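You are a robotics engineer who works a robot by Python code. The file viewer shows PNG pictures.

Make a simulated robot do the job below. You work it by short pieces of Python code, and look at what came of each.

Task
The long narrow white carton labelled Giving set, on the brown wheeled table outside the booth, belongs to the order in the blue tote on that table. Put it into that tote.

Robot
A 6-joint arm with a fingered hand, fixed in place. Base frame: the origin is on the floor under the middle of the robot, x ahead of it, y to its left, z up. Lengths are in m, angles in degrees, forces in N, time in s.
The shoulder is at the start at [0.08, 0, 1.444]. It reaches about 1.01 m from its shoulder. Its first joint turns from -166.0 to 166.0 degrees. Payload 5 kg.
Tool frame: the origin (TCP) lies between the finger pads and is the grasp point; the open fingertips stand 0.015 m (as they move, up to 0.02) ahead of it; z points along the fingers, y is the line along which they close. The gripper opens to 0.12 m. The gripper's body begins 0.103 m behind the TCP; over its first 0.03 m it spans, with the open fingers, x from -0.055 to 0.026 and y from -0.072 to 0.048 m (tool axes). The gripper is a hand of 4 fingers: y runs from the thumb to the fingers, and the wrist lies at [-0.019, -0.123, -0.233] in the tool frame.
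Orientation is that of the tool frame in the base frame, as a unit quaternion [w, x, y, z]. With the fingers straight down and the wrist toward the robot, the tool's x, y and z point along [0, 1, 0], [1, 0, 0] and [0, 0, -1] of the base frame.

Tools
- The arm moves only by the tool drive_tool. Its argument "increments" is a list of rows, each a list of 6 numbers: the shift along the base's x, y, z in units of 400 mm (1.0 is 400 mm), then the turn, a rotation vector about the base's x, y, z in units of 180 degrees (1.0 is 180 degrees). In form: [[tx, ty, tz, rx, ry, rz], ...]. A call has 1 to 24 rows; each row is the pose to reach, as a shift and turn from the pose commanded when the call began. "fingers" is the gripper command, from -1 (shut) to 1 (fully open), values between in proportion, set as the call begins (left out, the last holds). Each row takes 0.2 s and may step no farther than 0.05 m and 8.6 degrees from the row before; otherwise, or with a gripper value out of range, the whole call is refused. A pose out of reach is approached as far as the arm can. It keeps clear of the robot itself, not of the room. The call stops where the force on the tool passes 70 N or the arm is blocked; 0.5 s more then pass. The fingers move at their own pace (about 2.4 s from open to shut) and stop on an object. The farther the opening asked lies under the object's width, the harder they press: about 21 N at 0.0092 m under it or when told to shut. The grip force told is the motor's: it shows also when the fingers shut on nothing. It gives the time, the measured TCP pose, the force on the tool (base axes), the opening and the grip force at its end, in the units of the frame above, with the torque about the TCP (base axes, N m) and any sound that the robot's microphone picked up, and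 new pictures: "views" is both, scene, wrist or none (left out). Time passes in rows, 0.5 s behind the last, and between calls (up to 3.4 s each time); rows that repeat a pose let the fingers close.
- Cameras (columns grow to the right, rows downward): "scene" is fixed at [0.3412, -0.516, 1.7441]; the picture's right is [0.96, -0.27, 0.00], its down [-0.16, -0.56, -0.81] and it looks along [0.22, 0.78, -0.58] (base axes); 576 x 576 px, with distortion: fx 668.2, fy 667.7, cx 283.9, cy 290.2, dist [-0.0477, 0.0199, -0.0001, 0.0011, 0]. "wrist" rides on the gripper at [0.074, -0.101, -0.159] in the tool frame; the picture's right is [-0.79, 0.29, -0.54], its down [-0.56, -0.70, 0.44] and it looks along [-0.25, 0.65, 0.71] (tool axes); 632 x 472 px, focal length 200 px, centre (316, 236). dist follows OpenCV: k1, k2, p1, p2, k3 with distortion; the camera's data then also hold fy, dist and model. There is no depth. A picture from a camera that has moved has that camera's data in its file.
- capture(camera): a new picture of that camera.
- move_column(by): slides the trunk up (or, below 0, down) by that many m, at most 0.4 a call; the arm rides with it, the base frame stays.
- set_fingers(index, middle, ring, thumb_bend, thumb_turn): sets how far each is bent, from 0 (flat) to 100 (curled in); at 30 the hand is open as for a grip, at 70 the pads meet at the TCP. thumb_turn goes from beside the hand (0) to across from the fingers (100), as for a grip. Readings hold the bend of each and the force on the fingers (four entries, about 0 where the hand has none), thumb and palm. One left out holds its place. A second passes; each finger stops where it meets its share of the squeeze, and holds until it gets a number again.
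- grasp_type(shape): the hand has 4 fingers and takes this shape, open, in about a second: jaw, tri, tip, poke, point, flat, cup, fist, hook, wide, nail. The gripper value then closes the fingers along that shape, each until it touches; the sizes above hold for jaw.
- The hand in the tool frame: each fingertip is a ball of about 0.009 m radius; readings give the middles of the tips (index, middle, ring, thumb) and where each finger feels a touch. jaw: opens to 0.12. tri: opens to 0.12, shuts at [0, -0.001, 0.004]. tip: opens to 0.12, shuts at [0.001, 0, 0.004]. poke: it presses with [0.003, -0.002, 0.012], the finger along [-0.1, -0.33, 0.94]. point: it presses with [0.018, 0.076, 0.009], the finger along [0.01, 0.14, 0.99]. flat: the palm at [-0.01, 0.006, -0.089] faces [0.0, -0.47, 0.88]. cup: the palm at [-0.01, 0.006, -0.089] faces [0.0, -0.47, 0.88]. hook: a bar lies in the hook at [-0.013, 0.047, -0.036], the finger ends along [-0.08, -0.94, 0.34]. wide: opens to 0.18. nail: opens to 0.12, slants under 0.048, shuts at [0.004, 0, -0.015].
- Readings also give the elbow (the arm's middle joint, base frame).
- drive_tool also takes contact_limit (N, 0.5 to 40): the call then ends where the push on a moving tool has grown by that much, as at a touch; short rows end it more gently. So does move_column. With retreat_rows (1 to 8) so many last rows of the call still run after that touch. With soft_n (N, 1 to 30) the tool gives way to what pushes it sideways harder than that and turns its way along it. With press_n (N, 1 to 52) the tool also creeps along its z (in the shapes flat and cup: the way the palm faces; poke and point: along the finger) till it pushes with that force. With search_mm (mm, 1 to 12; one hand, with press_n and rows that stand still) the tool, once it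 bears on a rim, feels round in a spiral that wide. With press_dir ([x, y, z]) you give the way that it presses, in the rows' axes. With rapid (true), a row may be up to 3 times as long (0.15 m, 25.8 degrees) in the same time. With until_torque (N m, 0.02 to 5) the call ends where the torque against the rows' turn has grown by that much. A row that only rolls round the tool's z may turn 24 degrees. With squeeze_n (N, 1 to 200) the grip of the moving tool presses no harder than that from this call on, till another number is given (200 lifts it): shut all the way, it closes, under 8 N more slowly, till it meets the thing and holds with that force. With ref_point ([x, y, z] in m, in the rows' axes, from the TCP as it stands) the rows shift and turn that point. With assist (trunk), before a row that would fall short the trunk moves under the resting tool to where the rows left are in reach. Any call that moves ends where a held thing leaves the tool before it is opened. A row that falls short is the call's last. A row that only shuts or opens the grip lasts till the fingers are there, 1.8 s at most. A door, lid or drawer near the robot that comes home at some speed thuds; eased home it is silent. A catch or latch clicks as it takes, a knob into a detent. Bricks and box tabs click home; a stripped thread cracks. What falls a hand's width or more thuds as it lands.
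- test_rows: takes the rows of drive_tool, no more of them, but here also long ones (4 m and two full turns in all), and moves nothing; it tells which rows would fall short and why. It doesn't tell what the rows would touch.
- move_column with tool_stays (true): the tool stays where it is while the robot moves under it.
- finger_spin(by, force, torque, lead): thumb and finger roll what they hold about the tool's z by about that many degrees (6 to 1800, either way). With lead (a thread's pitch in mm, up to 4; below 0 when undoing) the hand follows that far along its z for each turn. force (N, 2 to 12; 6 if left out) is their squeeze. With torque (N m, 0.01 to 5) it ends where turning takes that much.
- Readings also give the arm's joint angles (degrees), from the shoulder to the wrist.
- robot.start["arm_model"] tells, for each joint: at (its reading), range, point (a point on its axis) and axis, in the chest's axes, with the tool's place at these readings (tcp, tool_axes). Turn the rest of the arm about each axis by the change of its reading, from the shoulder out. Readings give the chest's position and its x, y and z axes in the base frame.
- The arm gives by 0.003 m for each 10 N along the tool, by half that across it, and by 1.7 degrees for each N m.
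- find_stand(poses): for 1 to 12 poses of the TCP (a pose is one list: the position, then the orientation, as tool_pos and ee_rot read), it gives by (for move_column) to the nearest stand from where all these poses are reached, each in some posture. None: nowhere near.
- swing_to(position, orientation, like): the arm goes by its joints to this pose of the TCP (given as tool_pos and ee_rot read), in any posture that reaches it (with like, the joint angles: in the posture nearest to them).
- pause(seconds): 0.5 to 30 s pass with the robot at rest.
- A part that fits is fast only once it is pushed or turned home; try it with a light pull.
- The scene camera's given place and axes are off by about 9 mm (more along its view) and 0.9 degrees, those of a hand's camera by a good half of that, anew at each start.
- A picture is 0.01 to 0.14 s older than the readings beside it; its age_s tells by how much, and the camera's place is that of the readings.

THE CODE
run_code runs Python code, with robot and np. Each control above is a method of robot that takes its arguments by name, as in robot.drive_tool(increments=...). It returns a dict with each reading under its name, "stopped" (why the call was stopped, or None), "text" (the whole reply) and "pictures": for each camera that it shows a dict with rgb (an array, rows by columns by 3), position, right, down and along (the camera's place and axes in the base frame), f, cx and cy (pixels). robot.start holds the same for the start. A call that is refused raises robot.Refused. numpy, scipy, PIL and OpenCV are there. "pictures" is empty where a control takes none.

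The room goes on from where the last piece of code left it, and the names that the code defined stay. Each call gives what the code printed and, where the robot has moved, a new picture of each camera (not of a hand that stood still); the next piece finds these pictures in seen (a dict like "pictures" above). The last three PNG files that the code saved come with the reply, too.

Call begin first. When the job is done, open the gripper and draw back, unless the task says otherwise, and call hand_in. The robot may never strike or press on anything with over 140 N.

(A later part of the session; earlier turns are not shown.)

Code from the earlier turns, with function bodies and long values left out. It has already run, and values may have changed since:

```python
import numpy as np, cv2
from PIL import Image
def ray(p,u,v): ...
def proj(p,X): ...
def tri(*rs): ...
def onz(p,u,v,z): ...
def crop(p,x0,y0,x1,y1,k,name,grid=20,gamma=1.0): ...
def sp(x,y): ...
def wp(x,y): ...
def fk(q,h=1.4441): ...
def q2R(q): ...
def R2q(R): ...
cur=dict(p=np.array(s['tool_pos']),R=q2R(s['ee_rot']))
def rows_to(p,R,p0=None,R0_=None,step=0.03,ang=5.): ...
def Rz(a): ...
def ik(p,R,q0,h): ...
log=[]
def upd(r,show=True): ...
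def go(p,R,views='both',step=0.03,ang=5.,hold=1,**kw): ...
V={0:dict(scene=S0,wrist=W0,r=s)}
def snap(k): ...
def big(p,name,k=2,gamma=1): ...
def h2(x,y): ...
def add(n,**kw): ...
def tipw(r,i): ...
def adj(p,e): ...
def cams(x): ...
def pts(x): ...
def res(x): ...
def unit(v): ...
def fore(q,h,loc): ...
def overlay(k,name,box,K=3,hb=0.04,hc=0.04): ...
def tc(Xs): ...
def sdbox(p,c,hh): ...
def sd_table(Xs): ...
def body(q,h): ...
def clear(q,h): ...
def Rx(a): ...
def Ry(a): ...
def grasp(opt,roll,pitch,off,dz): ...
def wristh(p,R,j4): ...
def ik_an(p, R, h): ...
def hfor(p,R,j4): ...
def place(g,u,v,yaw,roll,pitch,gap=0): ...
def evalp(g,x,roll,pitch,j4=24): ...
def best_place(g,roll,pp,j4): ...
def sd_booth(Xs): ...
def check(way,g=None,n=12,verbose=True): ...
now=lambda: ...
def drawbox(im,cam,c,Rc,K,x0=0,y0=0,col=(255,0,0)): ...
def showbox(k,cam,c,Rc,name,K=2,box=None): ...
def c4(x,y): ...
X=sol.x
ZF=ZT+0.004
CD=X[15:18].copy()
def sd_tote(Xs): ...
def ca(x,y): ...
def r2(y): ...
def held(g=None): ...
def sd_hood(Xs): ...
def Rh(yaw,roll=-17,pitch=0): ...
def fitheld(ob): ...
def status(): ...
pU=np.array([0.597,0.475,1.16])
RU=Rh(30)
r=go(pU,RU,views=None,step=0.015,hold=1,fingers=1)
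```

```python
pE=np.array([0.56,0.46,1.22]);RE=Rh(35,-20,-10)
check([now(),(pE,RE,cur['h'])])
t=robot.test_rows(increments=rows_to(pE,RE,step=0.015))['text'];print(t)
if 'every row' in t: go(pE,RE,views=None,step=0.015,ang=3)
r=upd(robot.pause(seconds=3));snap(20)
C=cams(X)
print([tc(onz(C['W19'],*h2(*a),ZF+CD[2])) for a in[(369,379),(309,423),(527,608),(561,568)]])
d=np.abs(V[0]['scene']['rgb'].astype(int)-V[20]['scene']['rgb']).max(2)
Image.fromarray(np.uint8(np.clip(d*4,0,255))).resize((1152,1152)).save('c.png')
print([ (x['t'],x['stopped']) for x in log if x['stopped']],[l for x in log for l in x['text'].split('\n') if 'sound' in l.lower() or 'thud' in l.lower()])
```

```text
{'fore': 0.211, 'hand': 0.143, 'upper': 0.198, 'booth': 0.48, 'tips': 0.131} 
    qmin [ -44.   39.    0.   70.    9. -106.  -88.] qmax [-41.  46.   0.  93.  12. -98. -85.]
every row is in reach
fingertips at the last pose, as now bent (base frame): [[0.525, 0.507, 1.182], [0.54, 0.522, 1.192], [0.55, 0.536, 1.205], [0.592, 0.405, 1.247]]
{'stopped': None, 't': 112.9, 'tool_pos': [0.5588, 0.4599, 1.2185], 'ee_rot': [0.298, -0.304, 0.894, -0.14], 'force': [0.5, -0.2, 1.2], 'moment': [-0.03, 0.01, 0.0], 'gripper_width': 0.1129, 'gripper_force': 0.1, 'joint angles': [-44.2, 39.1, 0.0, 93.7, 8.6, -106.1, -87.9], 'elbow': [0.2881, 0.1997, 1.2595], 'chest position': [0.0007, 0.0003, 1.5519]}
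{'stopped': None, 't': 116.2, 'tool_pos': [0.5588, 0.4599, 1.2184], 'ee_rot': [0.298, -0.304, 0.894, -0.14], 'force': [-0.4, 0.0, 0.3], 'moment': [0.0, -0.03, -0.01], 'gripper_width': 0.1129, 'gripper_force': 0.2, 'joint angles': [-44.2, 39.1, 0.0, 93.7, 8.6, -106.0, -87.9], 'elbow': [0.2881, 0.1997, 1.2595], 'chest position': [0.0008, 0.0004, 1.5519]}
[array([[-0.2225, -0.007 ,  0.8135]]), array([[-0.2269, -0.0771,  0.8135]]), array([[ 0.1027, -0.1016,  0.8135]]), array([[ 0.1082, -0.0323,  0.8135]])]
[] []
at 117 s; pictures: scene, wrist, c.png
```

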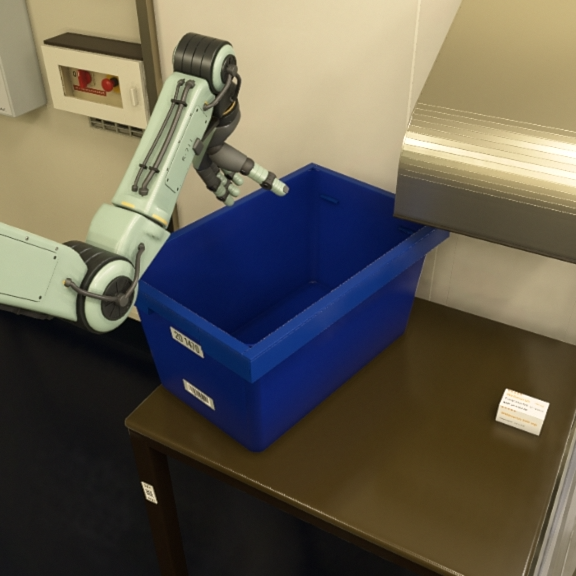

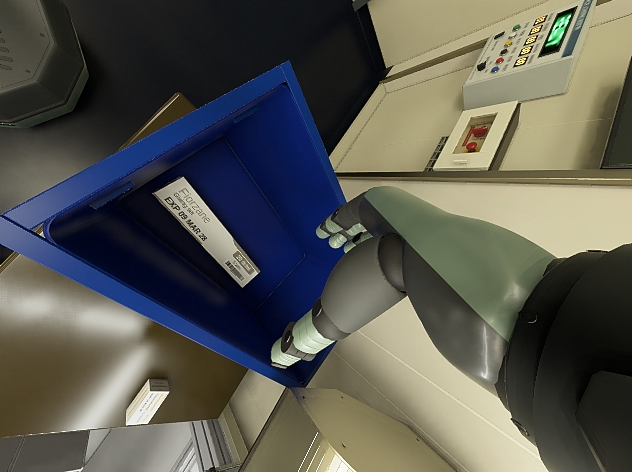

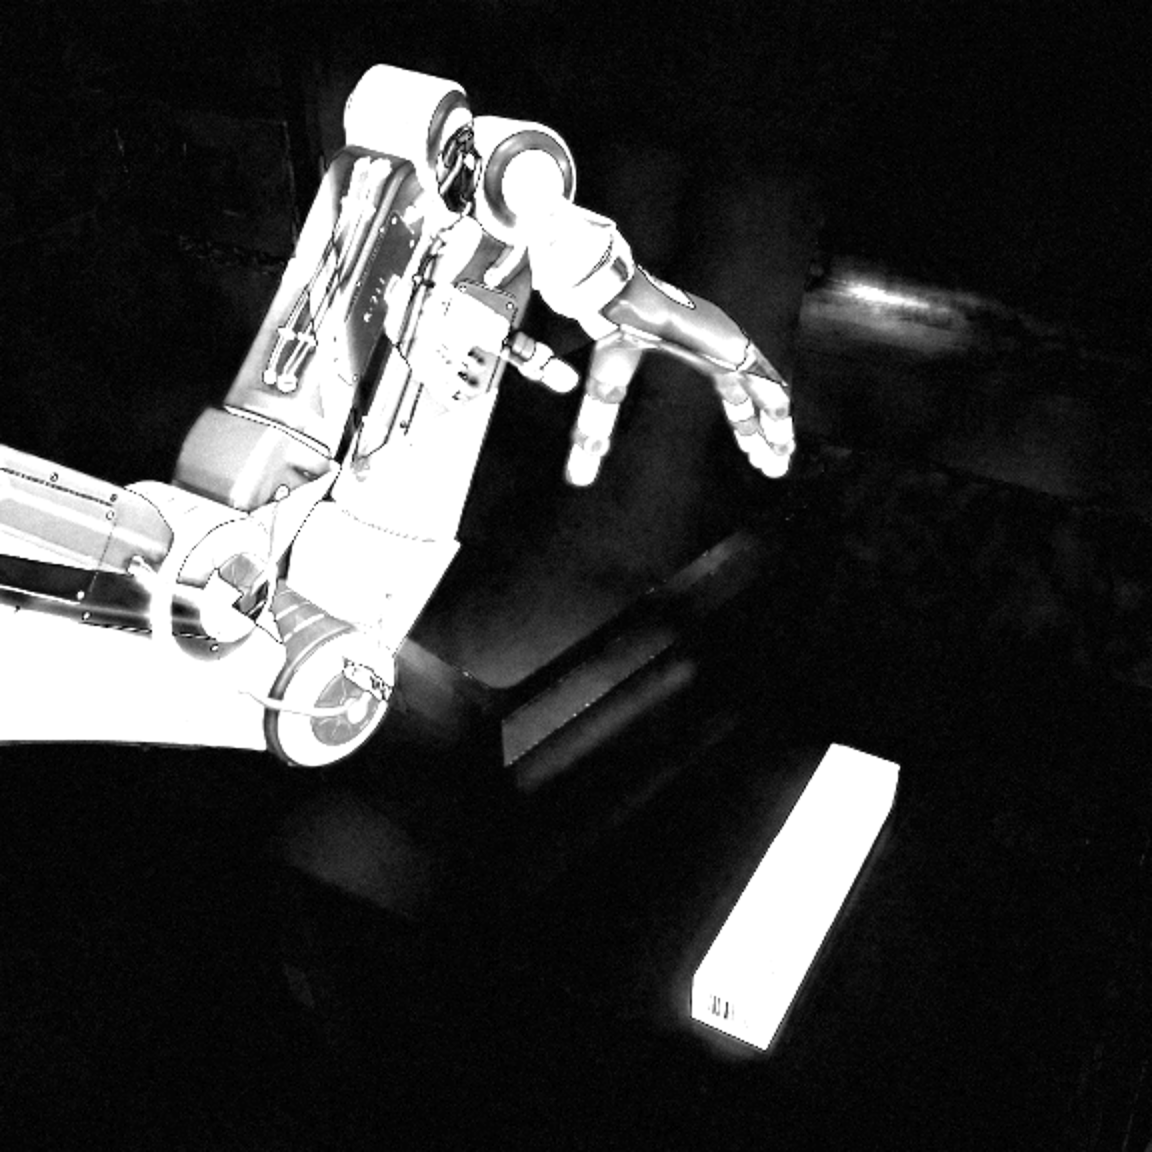

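Request:
hand_in()

```text
Handed in.
```

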